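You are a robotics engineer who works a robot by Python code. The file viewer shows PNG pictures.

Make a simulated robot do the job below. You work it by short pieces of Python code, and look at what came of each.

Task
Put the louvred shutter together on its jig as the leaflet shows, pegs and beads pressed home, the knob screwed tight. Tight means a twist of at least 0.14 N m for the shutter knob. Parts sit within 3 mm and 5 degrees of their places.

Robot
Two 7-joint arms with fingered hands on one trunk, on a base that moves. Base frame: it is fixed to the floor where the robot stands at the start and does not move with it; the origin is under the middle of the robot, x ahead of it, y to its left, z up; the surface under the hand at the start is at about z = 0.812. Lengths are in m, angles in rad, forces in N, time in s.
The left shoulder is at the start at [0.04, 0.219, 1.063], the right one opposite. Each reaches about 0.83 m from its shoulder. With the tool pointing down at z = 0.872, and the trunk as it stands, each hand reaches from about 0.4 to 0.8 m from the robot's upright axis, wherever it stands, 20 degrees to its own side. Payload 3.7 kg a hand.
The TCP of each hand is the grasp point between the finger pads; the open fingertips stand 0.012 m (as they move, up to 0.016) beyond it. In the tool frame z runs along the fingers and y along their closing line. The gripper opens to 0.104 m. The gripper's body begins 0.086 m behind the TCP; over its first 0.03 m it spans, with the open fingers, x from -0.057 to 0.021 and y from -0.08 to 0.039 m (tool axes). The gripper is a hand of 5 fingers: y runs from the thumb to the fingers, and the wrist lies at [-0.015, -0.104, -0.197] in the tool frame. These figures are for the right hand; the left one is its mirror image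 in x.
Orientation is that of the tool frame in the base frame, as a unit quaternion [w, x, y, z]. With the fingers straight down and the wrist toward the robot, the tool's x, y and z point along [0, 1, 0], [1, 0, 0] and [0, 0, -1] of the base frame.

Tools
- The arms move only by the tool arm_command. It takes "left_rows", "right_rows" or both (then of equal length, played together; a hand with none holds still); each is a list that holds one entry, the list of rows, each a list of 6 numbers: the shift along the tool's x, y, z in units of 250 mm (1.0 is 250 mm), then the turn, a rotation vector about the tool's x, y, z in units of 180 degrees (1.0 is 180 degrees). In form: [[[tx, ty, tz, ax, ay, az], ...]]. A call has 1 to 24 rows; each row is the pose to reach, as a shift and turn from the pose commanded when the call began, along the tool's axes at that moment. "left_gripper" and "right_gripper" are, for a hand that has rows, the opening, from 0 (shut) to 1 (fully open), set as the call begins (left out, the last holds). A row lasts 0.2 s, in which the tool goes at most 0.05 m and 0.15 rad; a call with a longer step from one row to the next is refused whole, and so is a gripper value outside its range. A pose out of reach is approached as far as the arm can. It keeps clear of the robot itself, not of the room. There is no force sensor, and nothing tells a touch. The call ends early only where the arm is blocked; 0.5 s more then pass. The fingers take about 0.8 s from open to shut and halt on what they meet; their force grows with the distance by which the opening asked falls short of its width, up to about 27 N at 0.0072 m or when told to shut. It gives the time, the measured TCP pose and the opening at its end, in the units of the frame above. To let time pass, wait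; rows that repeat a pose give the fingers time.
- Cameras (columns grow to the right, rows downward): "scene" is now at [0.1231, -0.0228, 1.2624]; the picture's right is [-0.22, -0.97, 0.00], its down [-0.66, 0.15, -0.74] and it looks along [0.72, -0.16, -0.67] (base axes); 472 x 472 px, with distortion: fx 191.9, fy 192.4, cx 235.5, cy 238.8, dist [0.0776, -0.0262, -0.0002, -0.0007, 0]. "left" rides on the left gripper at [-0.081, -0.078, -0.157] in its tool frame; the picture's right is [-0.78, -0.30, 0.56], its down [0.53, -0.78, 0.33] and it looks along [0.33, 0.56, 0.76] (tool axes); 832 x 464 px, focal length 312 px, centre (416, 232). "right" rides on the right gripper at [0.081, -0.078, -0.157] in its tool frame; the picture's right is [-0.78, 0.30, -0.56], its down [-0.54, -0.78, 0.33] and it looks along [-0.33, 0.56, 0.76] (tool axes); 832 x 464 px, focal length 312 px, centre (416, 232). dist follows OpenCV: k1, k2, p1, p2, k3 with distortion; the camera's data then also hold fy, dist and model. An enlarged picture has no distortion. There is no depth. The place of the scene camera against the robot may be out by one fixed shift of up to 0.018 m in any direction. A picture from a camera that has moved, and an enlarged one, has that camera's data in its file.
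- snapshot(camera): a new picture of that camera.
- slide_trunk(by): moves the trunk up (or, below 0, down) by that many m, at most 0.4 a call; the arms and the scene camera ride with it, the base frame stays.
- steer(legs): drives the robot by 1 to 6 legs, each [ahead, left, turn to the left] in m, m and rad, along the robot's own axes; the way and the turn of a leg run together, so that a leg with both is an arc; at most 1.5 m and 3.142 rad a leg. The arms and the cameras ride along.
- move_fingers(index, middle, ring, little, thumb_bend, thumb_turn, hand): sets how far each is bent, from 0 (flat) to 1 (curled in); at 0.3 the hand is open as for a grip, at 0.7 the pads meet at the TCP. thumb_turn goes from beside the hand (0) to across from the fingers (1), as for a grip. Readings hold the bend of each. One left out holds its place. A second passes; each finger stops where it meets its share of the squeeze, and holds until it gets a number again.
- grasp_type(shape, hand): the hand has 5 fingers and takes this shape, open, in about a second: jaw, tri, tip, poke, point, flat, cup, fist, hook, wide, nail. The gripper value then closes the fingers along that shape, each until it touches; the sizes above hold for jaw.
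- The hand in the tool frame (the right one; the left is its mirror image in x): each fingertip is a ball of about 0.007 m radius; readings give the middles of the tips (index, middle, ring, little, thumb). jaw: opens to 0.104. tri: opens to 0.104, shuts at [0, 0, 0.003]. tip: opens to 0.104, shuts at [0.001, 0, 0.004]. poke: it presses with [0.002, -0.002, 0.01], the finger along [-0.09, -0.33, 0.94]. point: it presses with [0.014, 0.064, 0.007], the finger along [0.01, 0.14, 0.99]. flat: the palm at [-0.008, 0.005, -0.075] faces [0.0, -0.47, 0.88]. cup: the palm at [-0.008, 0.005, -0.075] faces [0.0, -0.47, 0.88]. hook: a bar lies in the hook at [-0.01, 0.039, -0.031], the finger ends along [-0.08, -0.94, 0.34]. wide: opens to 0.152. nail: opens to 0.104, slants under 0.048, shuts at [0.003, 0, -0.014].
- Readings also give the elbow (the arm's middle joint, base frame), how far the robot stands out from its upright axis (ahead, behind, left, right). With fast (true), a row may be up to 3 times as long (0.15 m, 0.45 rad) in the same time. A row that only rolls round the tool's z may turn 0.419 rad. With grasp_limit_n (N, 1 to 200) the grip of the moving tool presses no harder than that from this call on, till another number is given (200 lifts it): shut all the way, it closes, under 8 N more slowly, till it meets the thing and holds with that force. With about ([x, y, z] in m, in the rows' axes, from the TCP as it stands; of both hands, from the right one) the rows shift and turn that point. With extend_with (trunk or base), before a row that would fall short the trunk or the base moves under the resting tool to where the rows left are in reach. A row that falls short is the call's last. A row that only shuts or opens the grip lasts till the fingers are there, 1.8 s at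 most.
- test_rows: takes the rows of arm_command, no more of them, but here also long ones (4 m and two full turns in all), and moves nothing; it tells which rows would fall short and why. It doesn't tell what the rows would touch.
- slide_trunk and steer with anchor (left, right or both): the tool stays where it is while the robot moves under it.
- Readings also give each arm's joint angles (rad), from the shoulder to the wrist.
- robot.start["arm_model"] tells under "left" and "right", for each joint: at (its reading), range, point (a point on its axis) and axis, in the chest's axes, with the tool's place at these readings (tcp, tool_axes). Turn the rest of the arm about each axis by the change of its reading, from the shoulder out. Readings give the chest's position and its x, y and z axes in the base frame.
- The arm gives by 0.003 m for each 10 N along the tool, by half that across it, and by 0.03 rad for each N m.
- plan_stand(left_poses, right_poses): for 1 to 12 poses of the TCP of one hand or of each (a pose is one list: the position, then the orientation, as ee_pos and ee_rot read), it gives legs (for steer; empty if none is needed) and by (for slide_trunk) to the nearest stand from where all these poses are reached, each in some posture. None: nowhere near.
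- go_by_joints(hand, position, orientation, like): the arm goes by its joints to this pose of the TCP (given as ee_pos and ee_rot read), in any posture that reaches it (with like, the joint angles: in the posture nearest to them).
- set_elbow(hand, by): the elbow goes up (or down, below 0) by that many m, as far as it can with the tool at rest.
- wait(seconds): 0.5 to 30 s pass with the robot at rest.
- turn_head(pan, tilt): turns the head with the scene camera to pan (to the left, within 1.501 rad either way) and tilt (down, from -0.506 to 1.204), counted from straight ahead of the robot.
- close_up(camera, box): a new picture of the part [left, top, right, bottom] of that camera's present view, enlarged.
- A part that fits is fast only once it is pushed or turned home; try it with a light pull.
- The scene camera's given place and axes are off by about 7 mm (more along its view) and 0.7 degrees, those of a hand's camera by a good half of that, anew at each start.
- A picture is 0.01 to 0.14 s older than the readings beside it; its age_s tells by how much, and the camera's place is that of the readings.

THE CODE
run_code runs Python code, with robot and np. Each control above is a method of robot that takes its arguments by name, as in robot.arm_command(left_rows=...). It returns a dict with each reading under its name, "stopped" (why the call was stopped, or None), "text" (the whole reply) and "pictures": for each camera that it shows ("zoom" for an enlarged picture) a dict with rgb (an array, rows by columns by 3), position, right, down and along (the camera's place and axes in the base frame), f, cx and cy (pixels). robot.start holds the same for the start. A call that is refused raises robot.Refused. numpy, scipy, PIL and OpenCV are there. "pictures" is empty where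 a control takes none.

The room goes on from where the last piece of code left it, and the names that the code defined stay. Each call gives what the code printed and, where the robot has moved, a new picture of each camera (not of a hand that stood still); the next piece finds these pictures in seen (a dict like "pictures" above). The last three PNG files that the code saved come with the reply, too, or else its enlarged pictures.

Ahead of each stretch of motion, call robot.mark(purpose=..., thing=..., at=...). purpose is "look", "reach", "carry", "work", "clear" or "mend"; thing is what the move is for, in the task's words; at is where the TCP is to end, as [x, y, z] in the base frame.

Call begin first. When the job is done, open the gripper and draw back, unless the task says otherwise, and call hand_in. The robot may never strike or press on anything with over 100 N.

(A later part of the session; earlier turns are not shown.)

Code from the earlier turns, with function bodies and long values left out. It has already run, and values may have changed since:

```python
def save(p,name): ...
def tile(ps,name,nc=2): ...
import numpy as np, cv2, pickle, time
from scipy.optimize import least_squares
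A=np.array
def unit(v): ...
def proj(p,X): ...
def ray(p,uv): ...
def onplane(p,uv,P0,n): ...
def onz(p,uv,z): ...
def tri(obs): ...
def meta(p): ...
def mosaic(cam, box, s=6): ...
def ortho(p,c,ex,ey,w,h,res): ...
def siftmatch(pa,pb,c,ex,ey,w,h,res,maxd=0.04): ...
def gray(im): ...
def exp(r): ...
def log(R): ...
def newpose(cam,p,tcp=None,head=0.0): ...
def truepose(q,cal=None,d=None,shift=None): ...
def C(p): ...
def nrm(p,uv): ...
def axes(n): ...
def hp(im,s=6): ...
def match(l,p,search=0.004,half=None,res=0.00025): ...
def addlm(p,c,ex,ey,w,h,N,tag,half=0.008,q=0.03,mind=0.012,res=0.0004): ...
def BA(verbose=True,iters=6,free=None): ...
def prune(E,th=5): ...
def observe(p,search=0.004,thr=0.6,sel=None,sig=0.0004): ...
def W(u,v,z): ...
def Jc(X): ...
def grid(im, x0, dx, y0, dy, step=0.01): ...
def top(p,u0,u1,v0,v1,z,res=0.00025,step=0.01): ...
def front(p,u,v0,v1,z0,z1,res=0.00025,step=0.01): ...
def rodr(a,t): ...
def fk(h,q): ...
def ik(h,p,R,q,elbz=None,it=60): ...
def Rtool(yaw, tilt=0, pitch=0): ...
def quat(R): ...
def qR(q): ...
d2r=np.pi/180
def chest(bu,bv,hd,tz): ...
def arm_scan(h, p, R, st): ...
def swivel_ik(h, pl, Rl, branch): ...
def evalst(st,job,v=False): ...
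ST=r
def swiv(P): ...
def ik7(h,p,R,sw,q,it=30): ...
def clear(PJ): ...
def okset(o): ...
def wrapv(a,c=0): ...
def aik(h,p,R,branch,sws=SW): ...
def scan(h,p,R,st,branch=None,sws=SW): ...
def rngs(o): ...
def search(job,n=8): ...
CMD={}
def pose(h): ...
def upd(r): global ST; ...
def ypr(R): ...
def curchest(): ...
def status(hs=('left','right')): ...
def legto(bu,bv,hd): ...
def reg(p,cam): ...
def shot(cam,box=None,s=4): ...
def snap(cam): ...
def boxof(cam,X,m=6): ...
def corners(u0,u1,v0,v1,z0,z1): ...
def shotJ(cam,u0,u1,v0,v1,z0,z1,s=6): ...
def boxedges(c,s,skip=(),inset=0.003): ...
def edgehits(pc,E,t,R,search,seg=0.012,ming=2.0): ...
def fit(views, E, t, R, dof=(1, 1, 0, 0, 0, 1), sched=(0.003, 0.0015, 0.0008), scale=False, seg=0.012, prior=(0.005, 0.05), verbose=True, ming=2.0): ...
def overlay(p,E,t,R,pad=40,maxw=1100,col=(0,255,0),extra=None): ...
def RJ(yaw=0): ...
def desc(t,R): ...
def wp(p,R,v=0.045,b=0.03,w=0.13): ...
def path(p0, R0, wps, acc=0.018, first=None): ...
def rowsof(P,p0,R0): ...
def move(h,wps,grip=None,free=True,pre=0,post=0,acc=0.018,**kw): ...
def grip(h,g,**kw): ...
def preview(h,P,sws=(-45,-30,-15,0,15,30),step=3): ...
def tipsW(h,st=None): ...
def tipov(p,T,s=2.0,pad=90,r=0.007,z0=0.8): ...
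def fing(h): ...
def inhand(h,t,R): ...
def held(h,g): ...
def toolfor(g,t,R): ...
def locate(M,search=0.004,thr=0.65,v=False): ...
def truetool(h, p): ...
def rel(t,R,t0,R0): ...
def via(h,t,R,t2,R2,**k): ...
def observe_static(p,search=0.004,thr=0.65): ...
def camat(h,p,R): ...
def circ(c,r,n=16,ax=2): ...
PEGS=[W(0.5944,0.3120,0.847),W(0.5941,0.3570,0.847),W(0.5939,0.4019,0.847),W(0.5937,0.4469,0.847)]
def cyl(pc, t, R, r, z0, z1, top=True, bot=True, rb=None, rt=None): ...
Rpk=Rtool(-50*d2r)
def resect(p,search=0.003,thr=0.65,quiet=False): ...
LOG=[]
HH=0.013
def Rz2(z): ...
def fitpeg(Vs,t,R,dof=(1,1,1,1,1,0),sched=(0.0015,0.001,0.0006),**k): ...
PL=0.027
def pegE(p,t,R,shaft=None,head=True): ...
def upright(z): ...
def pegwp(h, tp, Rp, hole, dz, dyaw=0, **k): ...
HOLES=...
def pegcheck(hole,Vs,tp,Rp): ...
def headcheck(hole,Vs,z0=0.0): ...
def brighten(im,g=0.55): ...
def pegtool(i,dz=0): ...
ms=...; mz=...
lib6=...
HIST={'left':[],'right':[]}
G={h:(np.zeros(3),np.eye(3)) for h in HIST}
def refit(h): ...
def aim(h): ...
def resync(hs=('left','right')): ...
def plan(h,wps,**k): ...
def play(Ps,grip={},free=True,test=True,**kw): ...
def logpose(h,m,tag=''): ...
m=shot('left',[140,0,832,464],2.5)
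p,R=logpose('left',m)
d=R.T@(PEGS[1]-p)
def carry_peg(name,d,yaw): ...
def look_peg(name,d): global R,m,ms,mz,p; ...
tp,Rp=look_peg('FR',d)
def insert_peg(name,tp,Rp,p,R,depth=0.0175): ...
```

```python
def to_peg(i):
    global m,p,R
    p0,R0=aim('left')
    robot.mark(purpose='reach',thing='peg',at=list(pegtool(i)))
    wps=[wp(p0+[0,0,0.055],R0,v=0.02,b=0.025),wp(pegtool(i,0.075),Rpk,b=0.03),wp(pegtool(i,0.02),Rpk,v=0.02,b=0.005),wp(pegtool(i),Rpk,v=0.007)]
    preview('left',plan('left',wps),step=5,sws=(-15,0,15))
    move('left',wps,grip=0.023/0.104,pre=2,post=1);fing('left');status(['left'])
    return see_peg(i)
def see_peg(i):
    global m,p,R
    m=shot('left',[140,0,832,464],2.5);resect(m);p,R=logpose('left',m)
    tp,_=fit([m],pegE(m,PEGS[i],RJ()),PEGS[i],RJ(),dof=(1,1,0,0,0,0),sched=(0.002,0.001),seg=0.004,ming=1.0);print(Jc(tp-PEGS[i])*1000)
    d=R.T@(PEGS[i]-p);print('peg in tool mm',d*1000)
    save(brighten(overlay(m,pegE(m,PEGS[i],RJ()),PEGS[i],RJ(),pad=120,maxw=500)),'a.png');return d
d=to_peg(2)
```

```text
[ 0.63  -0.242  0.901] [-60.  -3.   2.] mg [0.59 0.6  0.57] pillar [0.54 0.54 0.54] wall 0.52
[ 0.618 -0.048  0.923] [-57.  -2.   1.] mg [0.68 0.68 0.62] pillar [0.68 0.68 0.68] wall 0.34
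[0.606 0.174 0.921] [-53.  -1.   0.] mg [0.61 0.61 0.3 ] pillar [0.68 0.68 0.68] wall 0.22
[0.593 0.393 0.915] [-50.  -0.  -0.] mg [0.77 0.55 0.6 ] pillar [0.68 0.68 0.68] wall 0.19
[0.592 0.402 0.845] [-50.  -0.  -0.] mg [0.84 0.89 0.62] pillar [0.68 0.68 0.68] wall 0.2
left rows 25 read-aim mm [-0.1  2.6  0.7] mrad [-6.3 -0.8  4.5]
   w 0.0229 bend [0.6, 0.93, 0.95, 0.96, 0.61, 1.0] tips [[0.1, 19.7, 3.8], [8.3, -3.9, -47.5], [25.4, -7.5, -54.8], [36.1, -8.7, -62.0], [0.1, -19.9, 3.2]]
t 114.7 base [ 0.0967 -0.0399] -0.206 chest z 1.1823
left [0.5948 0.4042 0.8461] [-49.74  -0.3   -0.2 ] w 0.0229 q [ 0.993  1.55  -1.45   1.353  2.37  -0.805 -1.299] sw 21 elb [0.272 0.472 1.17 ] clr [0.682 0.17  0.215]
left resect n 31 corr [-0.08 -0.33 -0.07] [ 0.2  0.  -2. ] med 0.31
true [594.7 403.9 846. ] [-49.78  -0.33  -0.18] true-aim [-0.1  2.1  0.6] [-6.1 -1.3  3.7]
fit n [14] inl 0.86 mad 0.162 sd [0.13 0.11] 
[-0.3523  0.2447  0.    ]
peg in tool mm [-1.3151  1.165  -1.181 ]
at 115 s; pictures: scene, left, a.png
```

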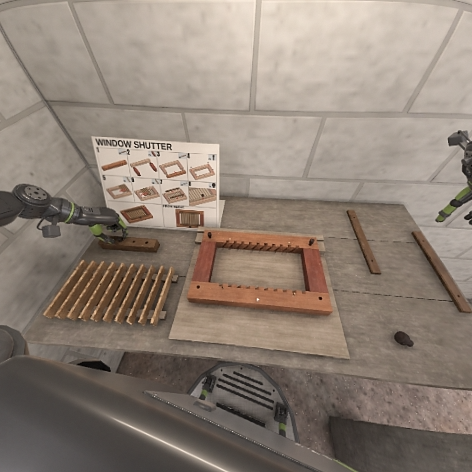

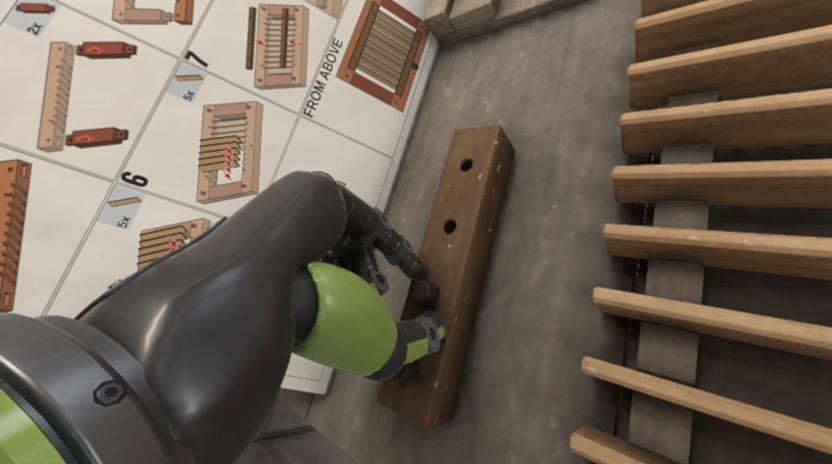

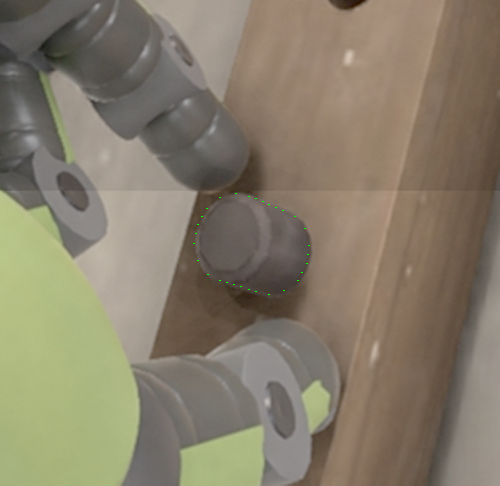

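```python
carry_peg('NR',A([-0.001,0,d[2]]),-60)
tp,Rp=look_peg('NR',A([-0.001,0,d[2]]))
```

```text
left rows 1 read-aim mm [1.2 0.6 1.3] mrad [-6.8 -3.3  4.1]
   w 0.0067 bend [0.63, 0.93, 0.95, 0.96, 0.66, 1.0] tips [[-0.6, 13.0, 5.3], [8.3, -3.9, -47.5], [25.4, -7.5, -54.8], [36.1, -8.7, -62.0], [0.3, -13.9, 2.9]]
[0.592 0.402 0.855] [-50.  -0.  -0.] mg [0.83 0.88 0.63] pillar [0.68 0.68 0.68] wall 0.19
[0.573 0.318 0.921] [-51.  -0.  -0.] mg [0.75 0.34 0.75] pillar [0.68 0.68 0.68] wall 0.19
[0.524 0.103 0.923] [-54.   0.  -0.] mg [0.26 0.26 0.26] pillar [0.68 0.68 0.68] wall 0.22
[ 0.475 -0.112  0.925] [-58.   0.  -0.] mg [0.32 0.32 0.32] pillar [0.55 0.55 0.55] wall 0.39
[ 0.446 -0.243  0.892] [-60.   0.  -0.] mg [0.57 0.56 0.51] pillar [0.42 0.42 0.42] wall 0.53
left rows 23 read-aim mm [ 2.3 -0.6 -1.4] mrad [ 0.7 -1.9  0.9]
   w 0.007 bend [0.65, 1.0, 1.0, 1.0, 0.66, 1.0] tips [[-0.9, 11.0, 4.8], [8.4, -3.2, -57.2], [25.8, -4.0, -65.2], [38.1, -5.8, -70.3], [-0.2, -12.5, 3.3]]
t 120.2 base [ 0.0967 -0.0399] -0.206 chest z 1.1818
left [ 0.4488 -0.2434  0.8904] [-59.95  -0.02   0.11] w 0.007 q [ 1.124  0.173 -1.443  1.885  0.688 -1.293  0.836] sw -21 elb [0.471 0.139 1.048] clr [0.424 0.502 0.218]
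left resect n 77 corr [-0.8   0.5   0.38] [ 1.5 -0.6  0.9] med 0.33
true [ 448.  -242.9  890.8] [-59.98  -0.09  -0.02] true-aim [ 1.   0.1 -0.7] [-2.  -0.2 -0.2]
scene resect n 3 corr [ 0.1  -0.15 -0.1 ] [0.  0.2 0.2] med 0.22
fit n [24, 25] inl 0.78 mad 0.096 sd [0.2  0.15 0.3  3.99 4.63] 
tip-hole [-0.99  2.62  4.93] axis [ 1.7 -5.1 57. ]
at 120 s; pictures: scene, left, a.png
```

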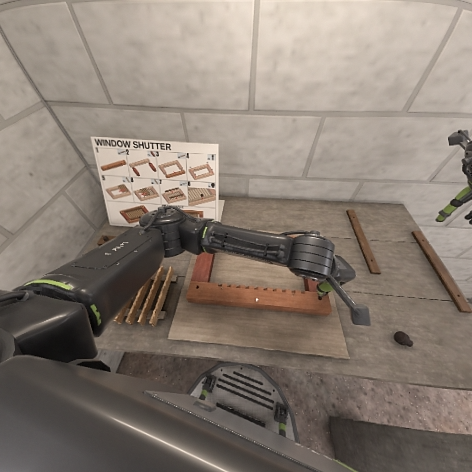

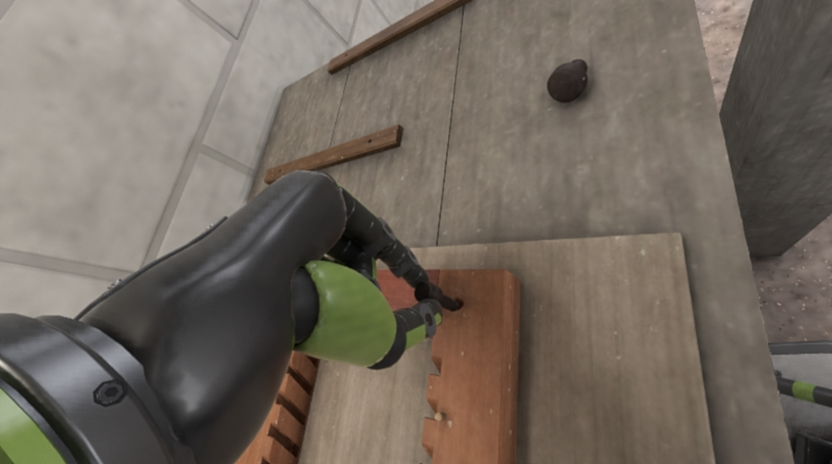

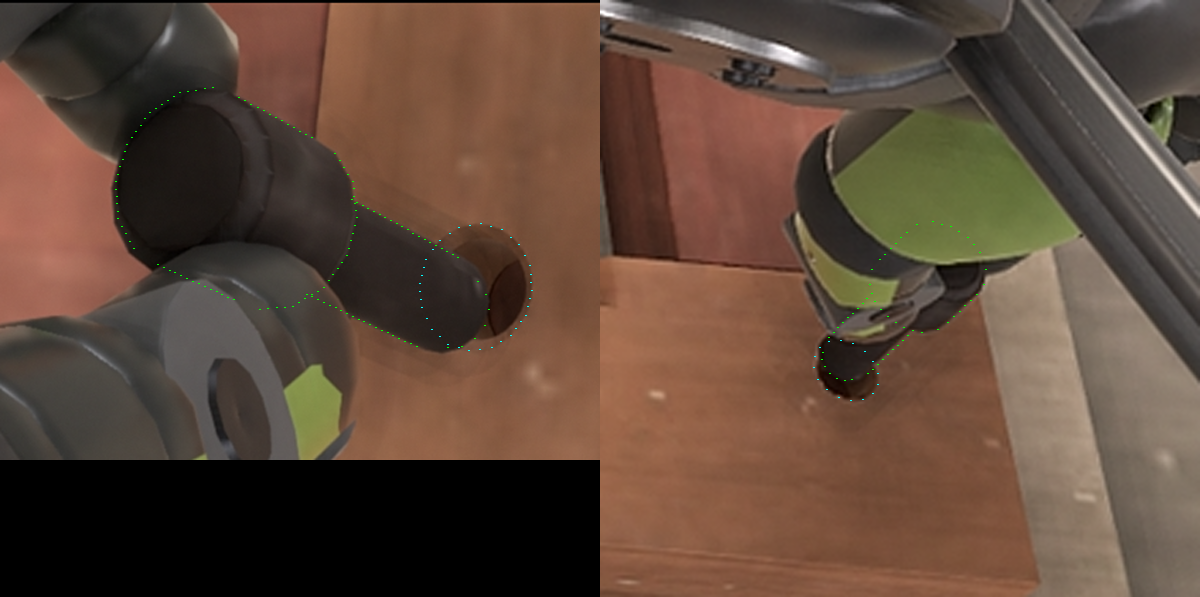

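```python
KN=[shot('left',[500,40,640,120],6)]
insert_peg('NR',tp,Rp,p,R)
save(brighten(KN[0]['rgb']),'b.png')
```

```text
left rows 16 read-aim mm [-0.6  0.1  2.4] mrad [-6.6 -2.1 -1.1]
   w 0.0078 bend [0.67, 1.0, 1.0, 1.0, 0.66, 1.0] tips [[-1.5, 11.0, 4.1], [8.4, -3.2, -57.2], [25.8, -4.0, -65.2], [38.1, -5.8, -70.3], [-0.3, -11.2, 1.5]]
resect: only 2
head vs seat [ 4.1078 -1.79   -1.9408]
at 124 s; pictures: scene, left, a.png, b.png
```

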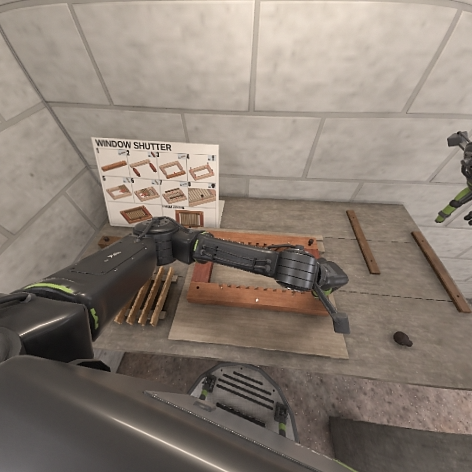

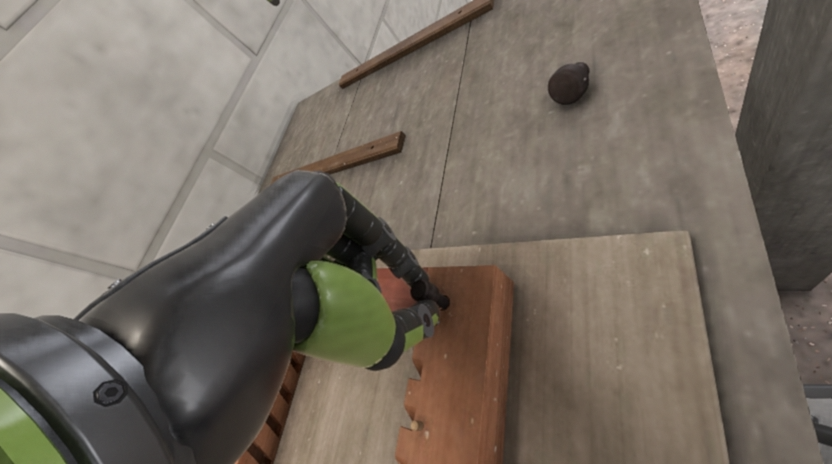

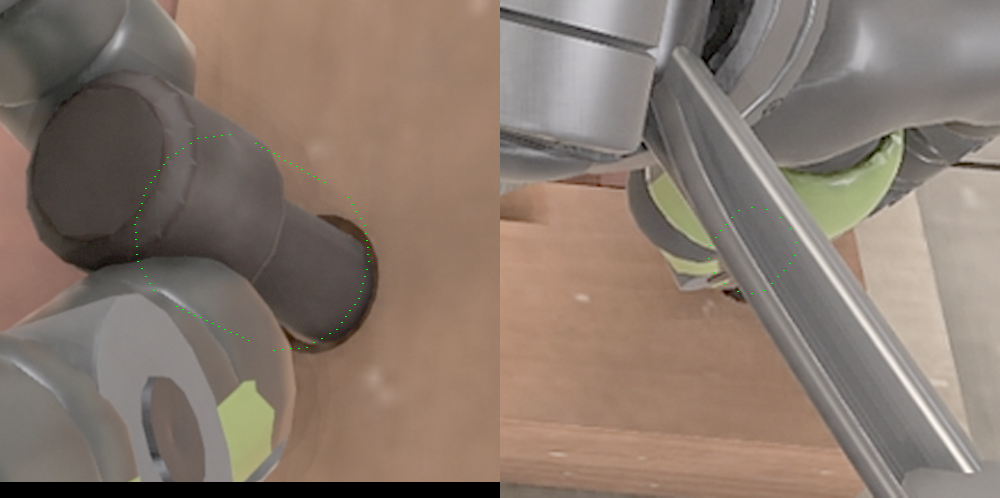

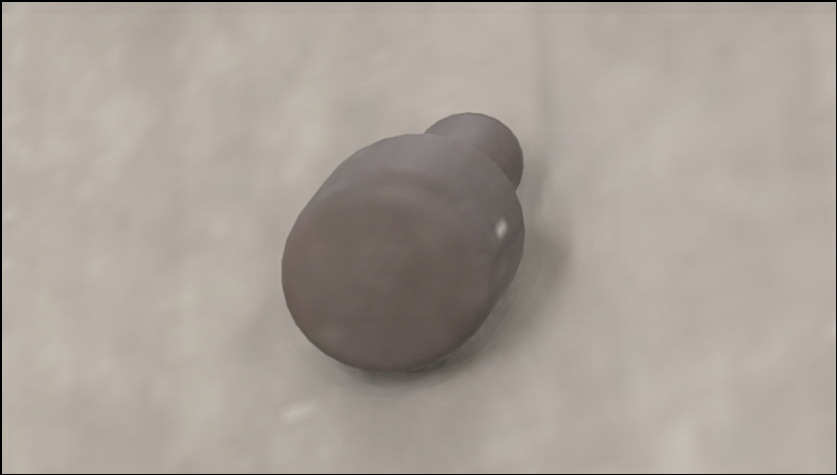

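```python
d=to_peg(3)
```

```text
[ 0.458 -0.187  0.924] [-59.  -5.  -1.] mg [0.41 0.41 0.41] pillar [0.49 0.49 0.49] wall 0.46
[0.503 0.024 0.923] [-56.  -3.  -1.] mg [0.19 0.19 0.19] pillar [0.68 0.68 0.68] wall 0.25
[0.547 0.235 0.921] [-53.  -2.  -1.] mg [0.5  0.43 0.5 ] pillar [0.68 0.68 0.68] wall 0.19
[0.591 0.441 0.912] [-50.  -0.  -0.] mg [0.71 0.65 0.53] pillar [0.68 0.68 0.68] wall 0.19
[0.592 0.446 0.845] [-50.   0.  -0.] mg [0.78 0.81 0.55] pillar [0.68 0.68 0.68] wall 0.2
left rows 27 read-aim mm [-1.7  0.1  1.5] mrad [ 0.9 -1.8  0.6]
   w 0.0214 bend [0.6, 0.93, 0.95, 0.96, 0.62, 1.0] tips [[0.0, 19.8, 3.9], [9.3, -4.1, -47.8], [24.7, -7.0, -54.9], [36.3, -9.8, -61.9], [0.1, -19.6, 3.1]]
t 131.4 base [ 0.0967 -0.0399] -0.206 chest z 1.1804
left [0.593  0.4467 0.847 ] [-49.97  -0.03   0.11] w 0.0214 q [ 0.909  1.538 -1.37   1.196  2.447 -0.911 -1.431] sw 22 elb [0.274 0.472 1.165] clr [0.683 0.128 0.215]
left resect n 27 corr [-0.94 -0.6  -0.15] [-0.1  0.6 -1.4] med 0.33
true [592.  446.1 846.8] [-50.02  -0.04   0.04] true-aim [-2.5 -0.5  1.2] [-0.3 -1.  -0.6]
fit n [14] inl 0.71 mad 0.243 sd [0.1  0.12] 
[-0.445   0.0436  0.    ]
peg in tool mm [ 2.3077  0.6247 -0.4106]
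at 131 s; pictures: scene, left, a.png
```

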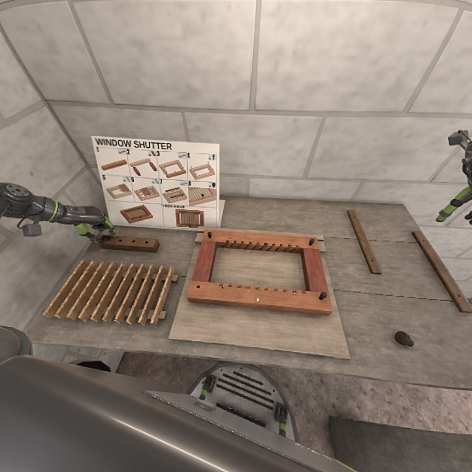

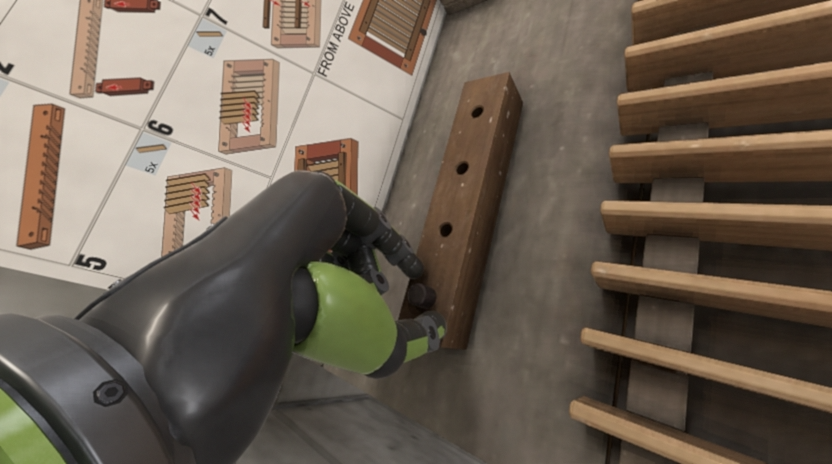

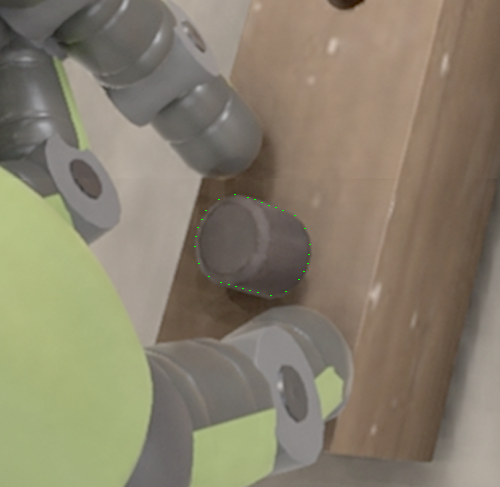

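```python
p0,R0=aim('left')
move('left',[wp(p0+R0@A([0.0018,0.0008,0.0008]),R0,v=0.002)],grip=0.017/0.104)
d=see_peg(3)
if abs(d[0]+0.0003)<0.0015:
    carry_peg('NL',A([-0.0005,0,d[2]]),-90)
    tp,Rp=look_peg('NL',A([-0.0005,0,d[2]]))
```

```text
left rows 2 read-aim mm [-1.2  1.7  1. ] mrad [1.6 0.9 0.2]
left resect n 23 corr [-1.11 -0.88  0.42] [-1.   0.6 -0.5] med 0.32
true [593.9 447.9 846.2] [-50.03   0.01  -0.02] true-aim [-2.2  0.7  1.3] [-0.5  0.3 -1.1]
fit n [12] inl 0.67 mad 0.075 sd [0.12 0.1 ] 
[0.611  0.2516 0.    ]
peg in tool mm [-0.3063  0.8207 -1.0464]
left rows 1 read-aim mm [-0.7  1.8  1. ] mrad [ 2.3 -1.  -0. ]
   w 0.014 bend [0.68, 1.0, 1.0, 1.0, 0.66, 1.0] tips [[-1.2, 11.0, 3.4], [7.9, -2.1, -59.4], [24.6, -5.4, -65.0], [36.9, -5.0, -69.6], [-0.5, -12.5, 2.0]]
[0.58  0.414 0.92 ] [-54.   0.  -0.] mg [0.7  0.4  0.55] pillar [0.68 0.68 0.68] wall 0.19
[0.495 0.217 0.923] [-76.  -0.  -0.] mg [0.43 0.37 0.43] pillar [0.68 0.68 0.68] wall 0.19
[0.443 0.096 0.892] [-90.  -0.  -0.] mg [0.23 0.23 0.23] pillar [0.68 0.68 0.68] wall 0.21
left rows 17 read-aim mm [-0.5 -1.6 -0.7] mrad [ 2.2 -1.8 -1.2]
   w 0.0141 bend [0.68, 1.0, 1.0, 1.0, 0.66, 1.0] tips [[-1.2, 11.0, 3.4], [7.9, -2.1, -59.4], [25.4, -5.4, -65.6], [36.9, -5.0, -69.6], [-0.5, -12.5, 2.0]]
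t 136.8 base [ 0.0967 -0.0399] -0.206 chest z 1.1844
left [0.4442 0.095  0.8912] [-90.07   0.12   0.1 ] w 0.0141 q [ 0.909  1.363 -1.23   2.279  1.618 -0.857 -0.602] sw 2 elb [0.316 0.452 1.139] clr [0.682 0.213 0.26 ]
left resect n 33 corr [-1.2   0.35  0.27] [ 1.2  0.4 -0.7] med 0.16
true [443.   95.4 891.5] [-90.12   0.04  -0.03] true-aim [-1.7 -1.2 -0.4] [ 0.6  0.7 -2.1]
scene resect n 11 corr [ 0.06 -0.02  0.09] [-0.2  0.1 -0.2] med 0.16
fit n [25, 24] inl 0.71 mad 0.149 sd [0.15 0.13 0.21 5.89 4.13] 
tip-hole [-1.92 -0.51  5.1 ] axis [ 3.6 -1.6 57.2]
at 137 s; pictures: scene, left, a.png
```

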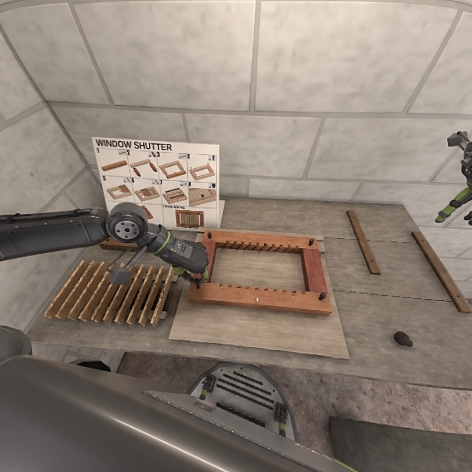

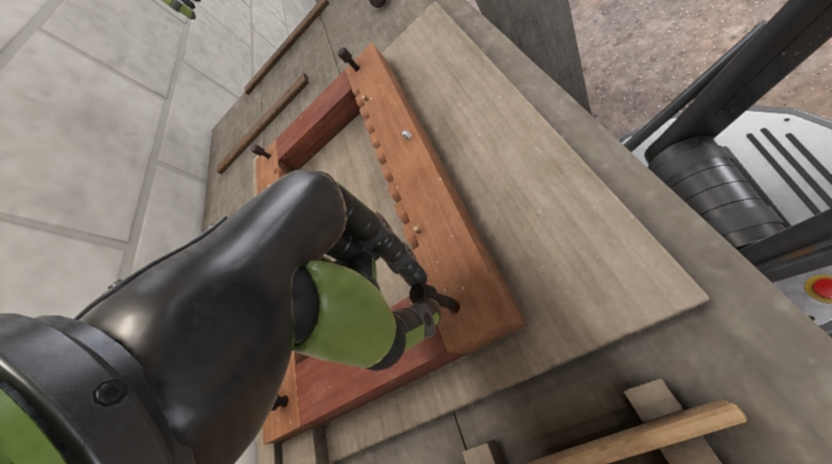

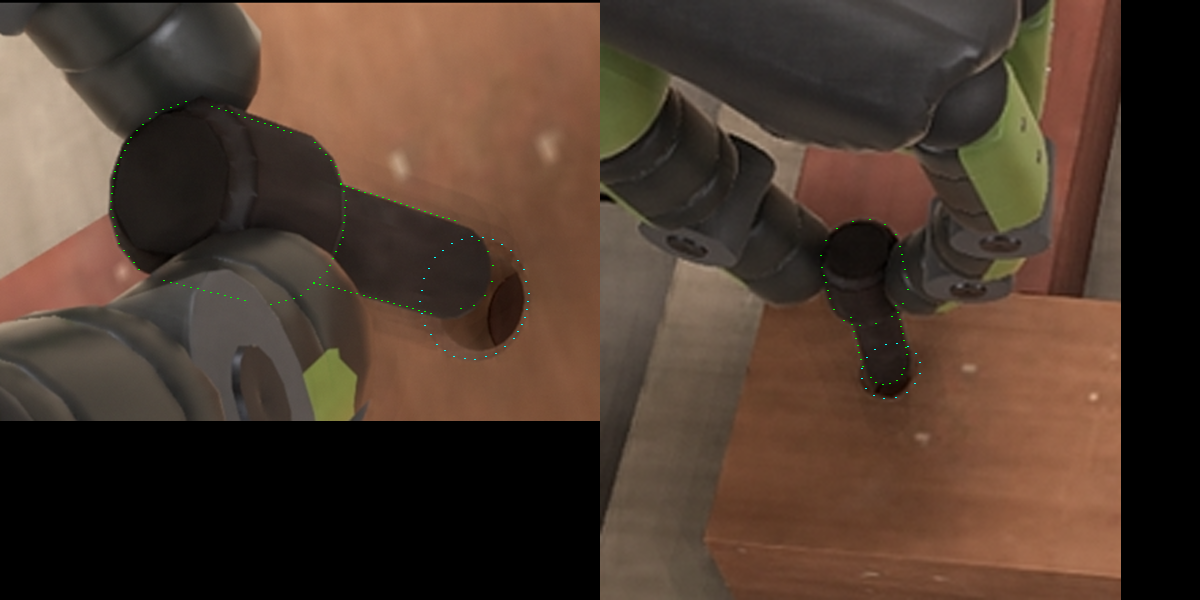

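```python
e=(p-aim('left')[0])*[0.55,0.55,0]
insert_peg('NL',tp,Rp,p+0,R) if False else None
H_=HOLES['NL'];g=(R.T@(tp-p),R.T@Rp);Ru=upright(Rp[:,2])@Rp
w=lambda dz,**k:wp(*toolfor(g,H_-e+[0,0,dz+HH+PL],Ru),**k)
robot.mark(purpose='work',thing='peg',at=list(w(-0.0175)['p']))
move('left',[w(0.003,v=0.003,b=0.001),w(-0.004,v=0.003,b=0.001),w(-0.0175,v=0.006)],free=False);fing('left')
mz=shot('left',[375,255,510,335],6);ms=shotJ('scene',0.38,0.5,0.03,0.17,0.84,0.89)
tile([brighten(overlay(v,pegE(v,H_+[0,0,0.025],RJ()),H_+[0,0,0.025],RJ(),pad=90,maxw=500)) for v in(mz,ms)],'a.png')
```

```text
left rows 13 read-aim mm [-0.3 -0.2  4.1] mrad [1.5 0.2 2.7]
   w 0.0149 bend [0.68, 1.0, 1.0, 1.0, 0.66, 1.0] tips [[-1.2, 11.0, 3.4], [7.9, -2.1, -59.4], [25.4, -5.4, -65.6], [36.9, -5.0, -69.6], [0.0, -11.1, 2.1]]
at 140 s; pictures: scene, left, a.png
```

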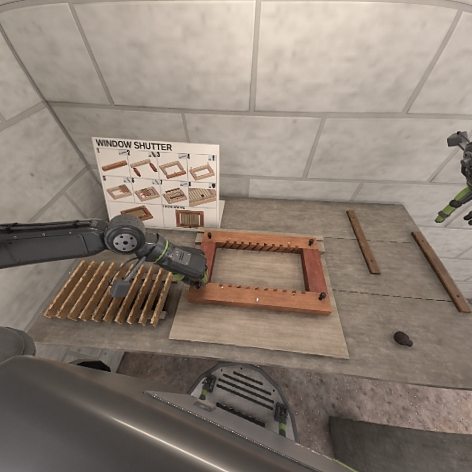

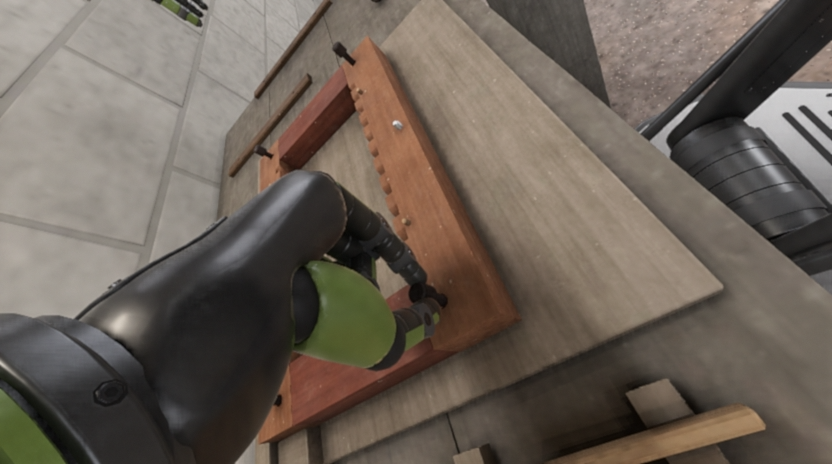

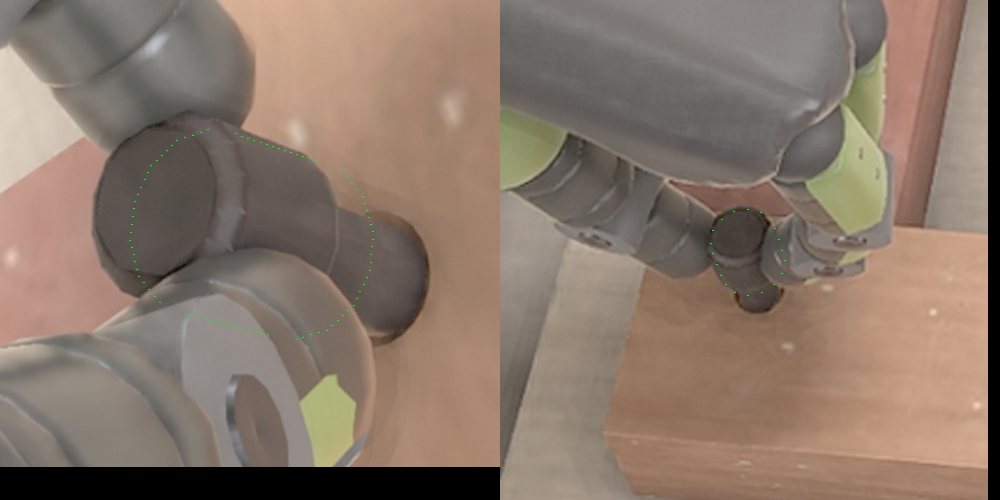

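```python
def pokeR(yaw,frac=1.0):
    f=unit([0.09,-0.33,0.94]);a=np.cross(f,[0,0,1]);return Rtool(yaw*d2r)@exp(unit(a)*np.arcsin(np.linalg.norm(a))*frac)
for k,yaw in(('NL',-90),('FL',-75),('FR',-70),('NR',-70)):
    Rk=pokeR(yaw);print(k,Jc(Rk@unit([0.09,-0.33,0.94])));preview('left',[(HOLES[k]+[0,0,z],Rk) for z in(0.07,0.01)],step=1,sws=(-15,0,15))
Rk=pokeR(-90)
p0,R0=aim('left');robot.mark(purpose='work',thing='peg',at=list(HOLES['NL']+[0,0,0.022]))
move('left',[wp(p0+[0,0,0.03],R0,v=0.015,b=0.01),wp(HOLES['NL']+[0,0,0.068],Rk)],grip=0.026/0.104,pre=2)
upd(robot.grasp_type(shape='poke',hand='left'));fing('left');status(['left'])
ms=shotJ('scene',0.36,0.68,-0.30,0.26,0.84,0.95);resect(ms)
save(ms,'a.png')
```

```text
NL [ 0.  0. -1.]
[0.444 0.097 0.916] [-89. -19.  -5.] mg [0.37 0.37 0.37] pillar [0.68 0.68 0.68] wall 0.2
[0.444 0.097 0.856] [-89. -19.  -5.] mg [0.48 0.48 0.48] pillar [0.68 0.68 0.68] wall 0.21
FL [ 0.  0. -1.]
[0.628 0.097 0.916] [-74. -19.  -5.] mg [0.83 0.57 0.23] pillar [0.68 0.68 0.68] wall 0.25
[0.628 0.097 0.856] [-74. -19.  -5.] mg [0.84 0.56 0.21] pillar [0.68 0.68 0.68] wall 0.26
FR [ 0.  0. -1.]
[ 0.63  -0.243  0.916] [-69. -19.  -5.] mg [0.73 0.74 0.66] pillar [0.59 0.59 0.59] wall 0.48
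[ 0.63  -0.243  0.856] [-69. -19.  -5.] mg [0.69 0.7  0.62] pillar [0.59 0.59 0.59] wall 0.49
NR [ 0.  0. -1.]
[ 0.446 -0.243  0.916] [-69. -19.  -5.] mg [0.5 0.5 0.5] pillar [0.49 0.49 0.49] wall 0.46
[ 0.446 -0.243  0.856] [-69. -19.  -5.] mg [0.6  0.6  0.49] pillar [0.49 0.49 0.49] wall 0.46
left rows 8 read-aim mm [ 0.3  1.2 -1.3] mrad [-0.4 -1.3  4.3]
   w 0.0 bend [0.69, 0.9, 0.91, 0.93, 1.0, 0.94] tips [[-2.3, 3.8, 4.0], [9.4, -3.6, -42.9], [25.7, -7.4, -49.7], [37.7, -8.6, -56.7], [-9.6, -1.1, -37.8]]
t 144.6 base [ 0.0967 -0.0399] -0.206 chest z 1.1844
left [0.4443 0.0981 0.9126] [-88.95 -19.3   -5.49] w 0.0 q [ 0.775  1.489 -1.187  2.15   2.313 -0.717 -1.255] sw 10 elb [0.284 0.468 1.158] clr [0.682 0.197 0.235]
scene resect n 168 corr [ 0.   -0.63  0.06] [0.6 0.  0.2] med 0.24
at 145 s; pictures: scene, left, a.png
```

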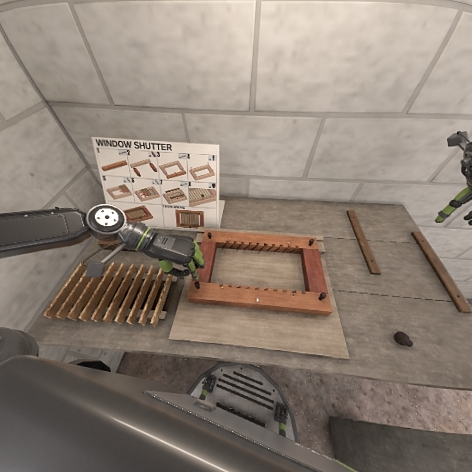

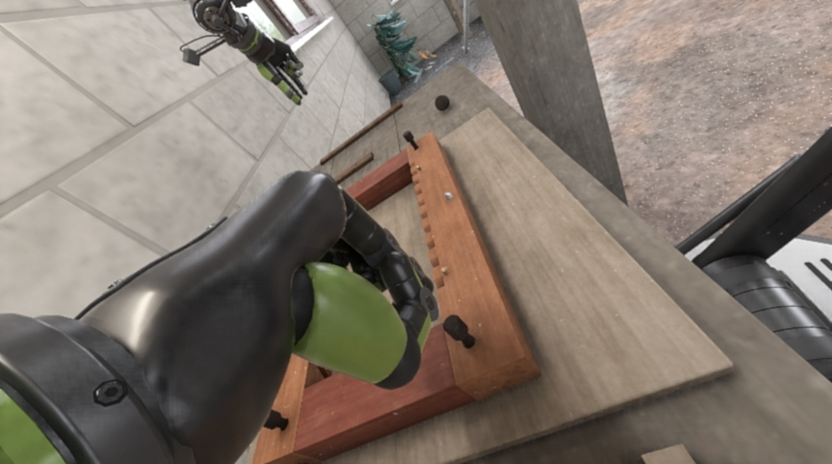

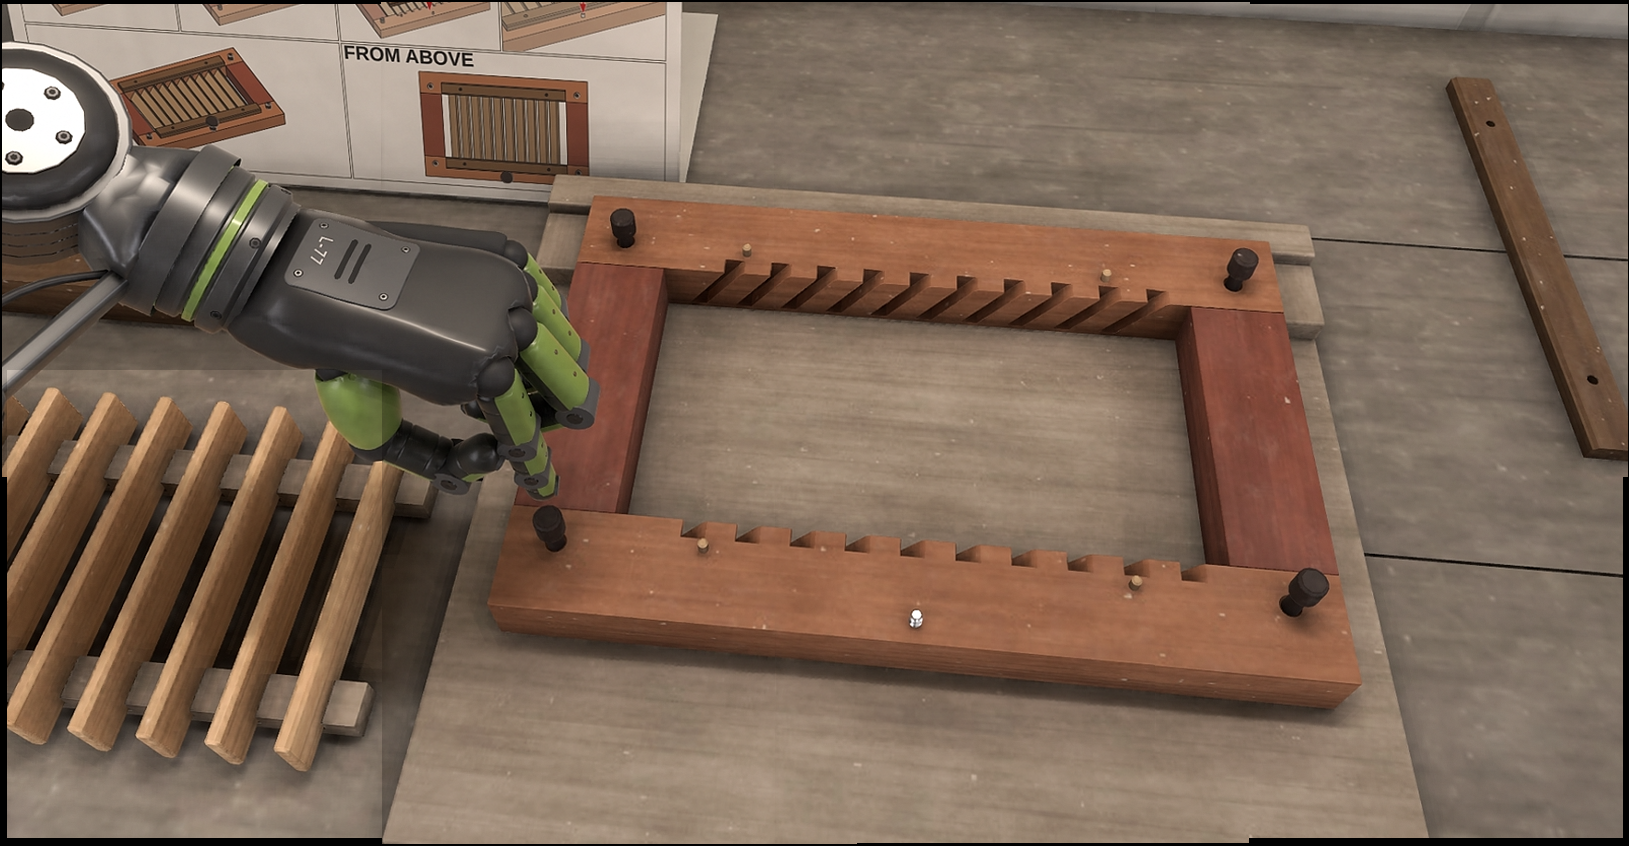

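```python
TIP=A([-0.0022,0.0035,0.004])
def pokewp(X,Rk,**k): return wp(X+[0,0,0.007]-Rk@TIP,Rk,**k)
def pegheight(name,Vs,z0):
    H_=HOLES[name];best=None
    for z in z0:
        t=H_+[0,0,HH+z]
        for s in(0.002,0.001,0.0006): t,_=fit(Vs,[pegE(v,t,RJ()) for v in Vs],t,RJ(),dof=(0,0,1,0,0,0),sched=(s,),seg=0.004,ming=0.6,verbose=False)
        best=t;print(name,'head above seat mm %.2f'%((t-H_)[2]*1000-13))
    return best
def look_press(name,z0=(0.0,)):
    H_=HOLES[name];u,v,_=Jc(H_)
    m=shot('left',[300,0,832,464],2.5);resect(m);p,R=logpose('left',m);tip=p+R@A(ST['left_fingertips'][0]);print('ball over seated top',Jc(tip-H_-[0,0,HH])*1000)
    mz=shot('left',[385,275,520,350],6);ms=shotJ('scene',u-0.07,u+0.05,v-0.07,v+0.07,0.84,0.89);resect(ms,quiet=True)
    t=H_+[0,0,HH]
    tile([brighten(overlay(v,pegE(v,t,RJ()),t,RJ(),pad=90,maxw=550)) for v in(mz,ms)],'a.png');return mz,ms
X=HOLES['NL']+[0,0,HH]
move('left',[pokewp(X+[0,0,0.022],Rk,v=0.02,b=0.005),pokewp(X+[0,0,-0.002],Rk,v=0.005)],free=False,post=1);fing('left')
mz,ms=look_press('NL')
```

```text
left rows 7 read-aim mm [ 0.1 -0.8  3.8] mrad [-6.5 -3.8  4.8]
   w 0.0 bend [0.71, 0.93, 0.95, 0.96, 1.0, 1.0] tips [[-2.2, -0.1, 3.1], [8.8, -4.0, -47.1], [25.1, -6.9, -54.1], [37.3, -8.3, -61.6], [-6.2, -3.1, -40.9]]
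left resect n 43 corr [-0.11 -0.33 -0.38] [0.3 0.7 0.6] med 0.25
true [446.7 100.1 869.8] [-88.96 -19.65  -5.28] true-aim [ 0.  -1.2  3.4] [-6.8 -3.2  3. ]
ball over seated top [0.0596 2.5015 8.0922]
at 146 s; pictures: scene, left, a.png
```

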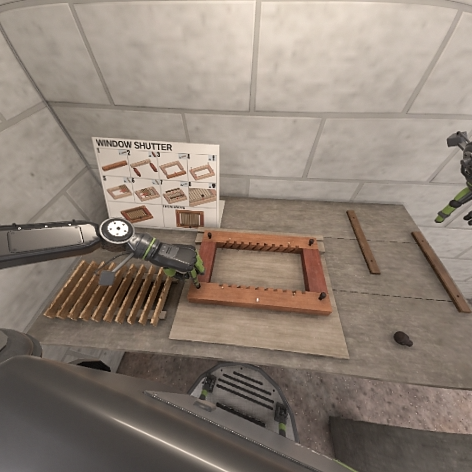

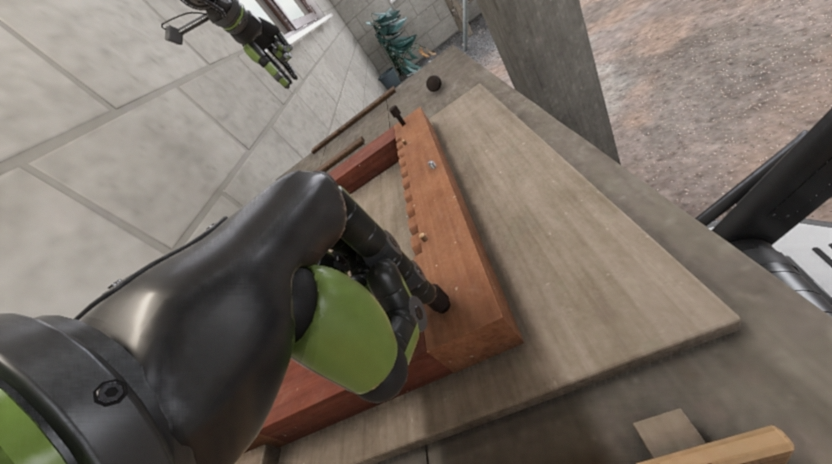

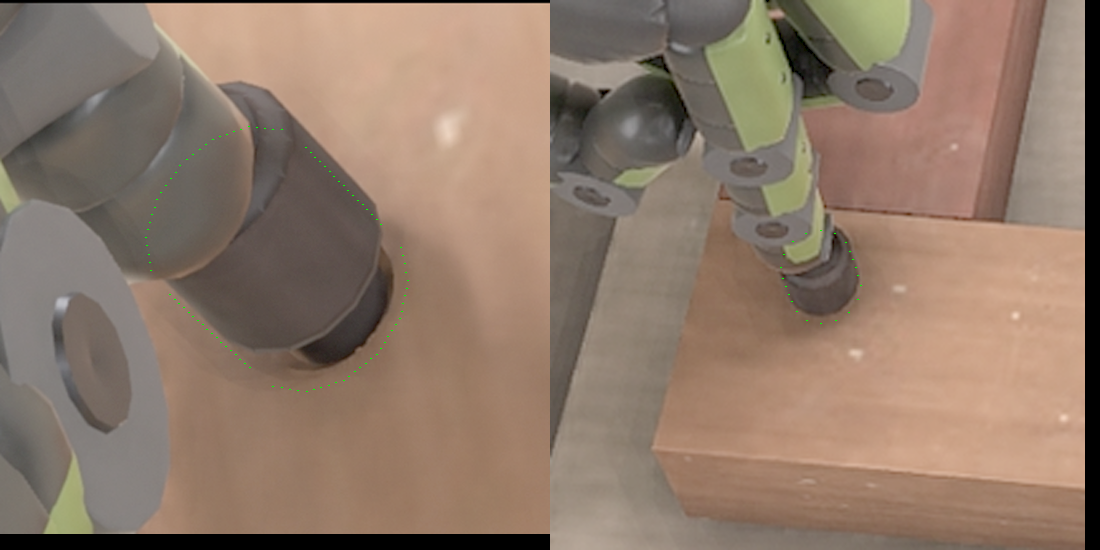

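```python
TIP=A([-0.0022,0.0003,0.0033])
p0,R0=aim('left')
move('left',[wp(p0+W(0,-0.001,-0.009),R0,v=0.004)],free=False,post=1);fing('left')
mz,ms=look_press('NL')
```

```text
left rows 4 read-aim mm [0.6 0.4 9.5] mrad [-8.2 -5.6  7.2]
   w 0.0 bend [0.71, 0.93, 0.95, 0.96, 1.0, 1.0] tips [[-2.4, 1.5, 2.8], [8.8, -4.0, -47.1], [25.1, -6.9, -54.1], [37.3, -8.3, -61.6], [-6.2, -3.1, -40.9]]
left resect n 20 corr [ 0.62 -0.07 -0.44] [ 1.6 -0.5 -0.2] med 0.29
true [448.  100.5 866.5] [-88.84 -19.84  -5.31] true-aim [1.2 0.3 9.1] [-10.   -2.7   5. ]
ball over seated top [1.1227 1.5397 5.5721]
at 148 s; pictures: scene, left, a.png
```

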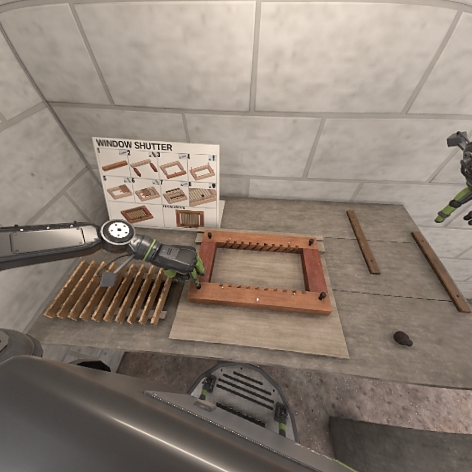

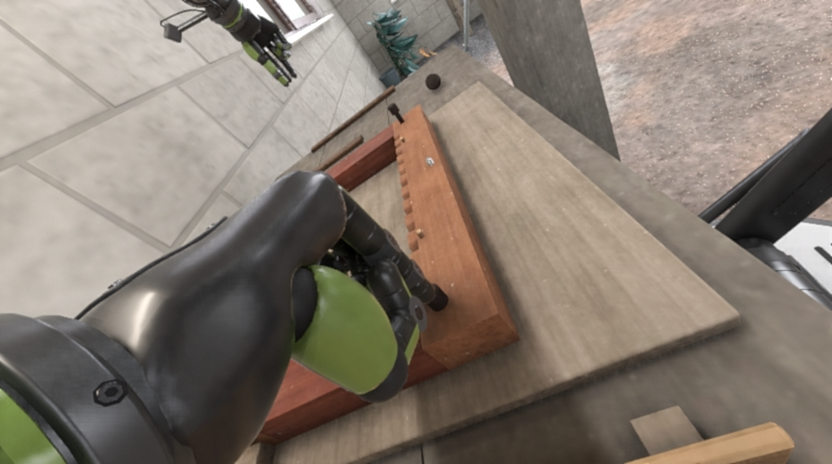

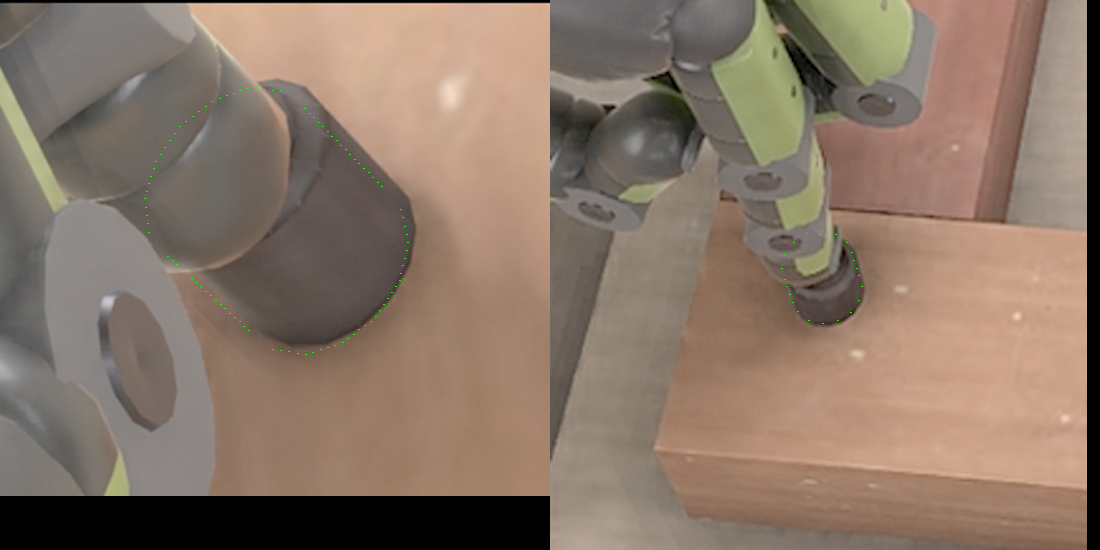

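```python
def press_peg(name,yaw,over=0.012):
    Rk=pokeR(yaw);X=HOLES[name]+[0,0,HH];p0,R0=aim('left')
    robot.mark(purpose='work',thing='peg',at=list(pokewp(X,Rk)['p']))
    up_=p0.copy();up_[2]=X[2]+0.05
    wps=[wp(up_,R0,v=0.02,b=0.02),pokewp(X+[0,0,0.042],Rk,b=0.018),pokewp(X+[0,0,0.017],Rk,v=0.012,b=0.002),pokewp(X+[0,0,-over],Rk,v=0.0055)]
    move('left',wps,free=False,post=1);fing('left')
    return look_press(name)
mz,ms=press_peg('FL',-75)
```

```text
left rows 15 read-aim mm [ 1.3 -2.8  9.7] mrad [-13.   -4.9   3.4]
   w 0.0 bend [0.71, 0.93, 0.95, 0.96, 1.0, 1.0] tips [[-2.2, -0.2, 2.2], [8.8, -4.0, -47.1], [25.1, -6.9, -54.1], [37.3, -8.3, -61.6], [-6.2, -3.1, -40.9]]
left resect n 110 corr [ 0.07 -1.11 -0.07] [-0.9  1.1 -0.5] med 0.31
true [631.6  95.2 866.4] [-73.98 -20.07  -5.49] true-aim [ 1.3 -3.9  9.7] [-13.6  -3.6   1.4]
ball over seated top [ 1.2292 -3.0905  5.5273]
at 151 s; pictures: scene, left, a.png
```

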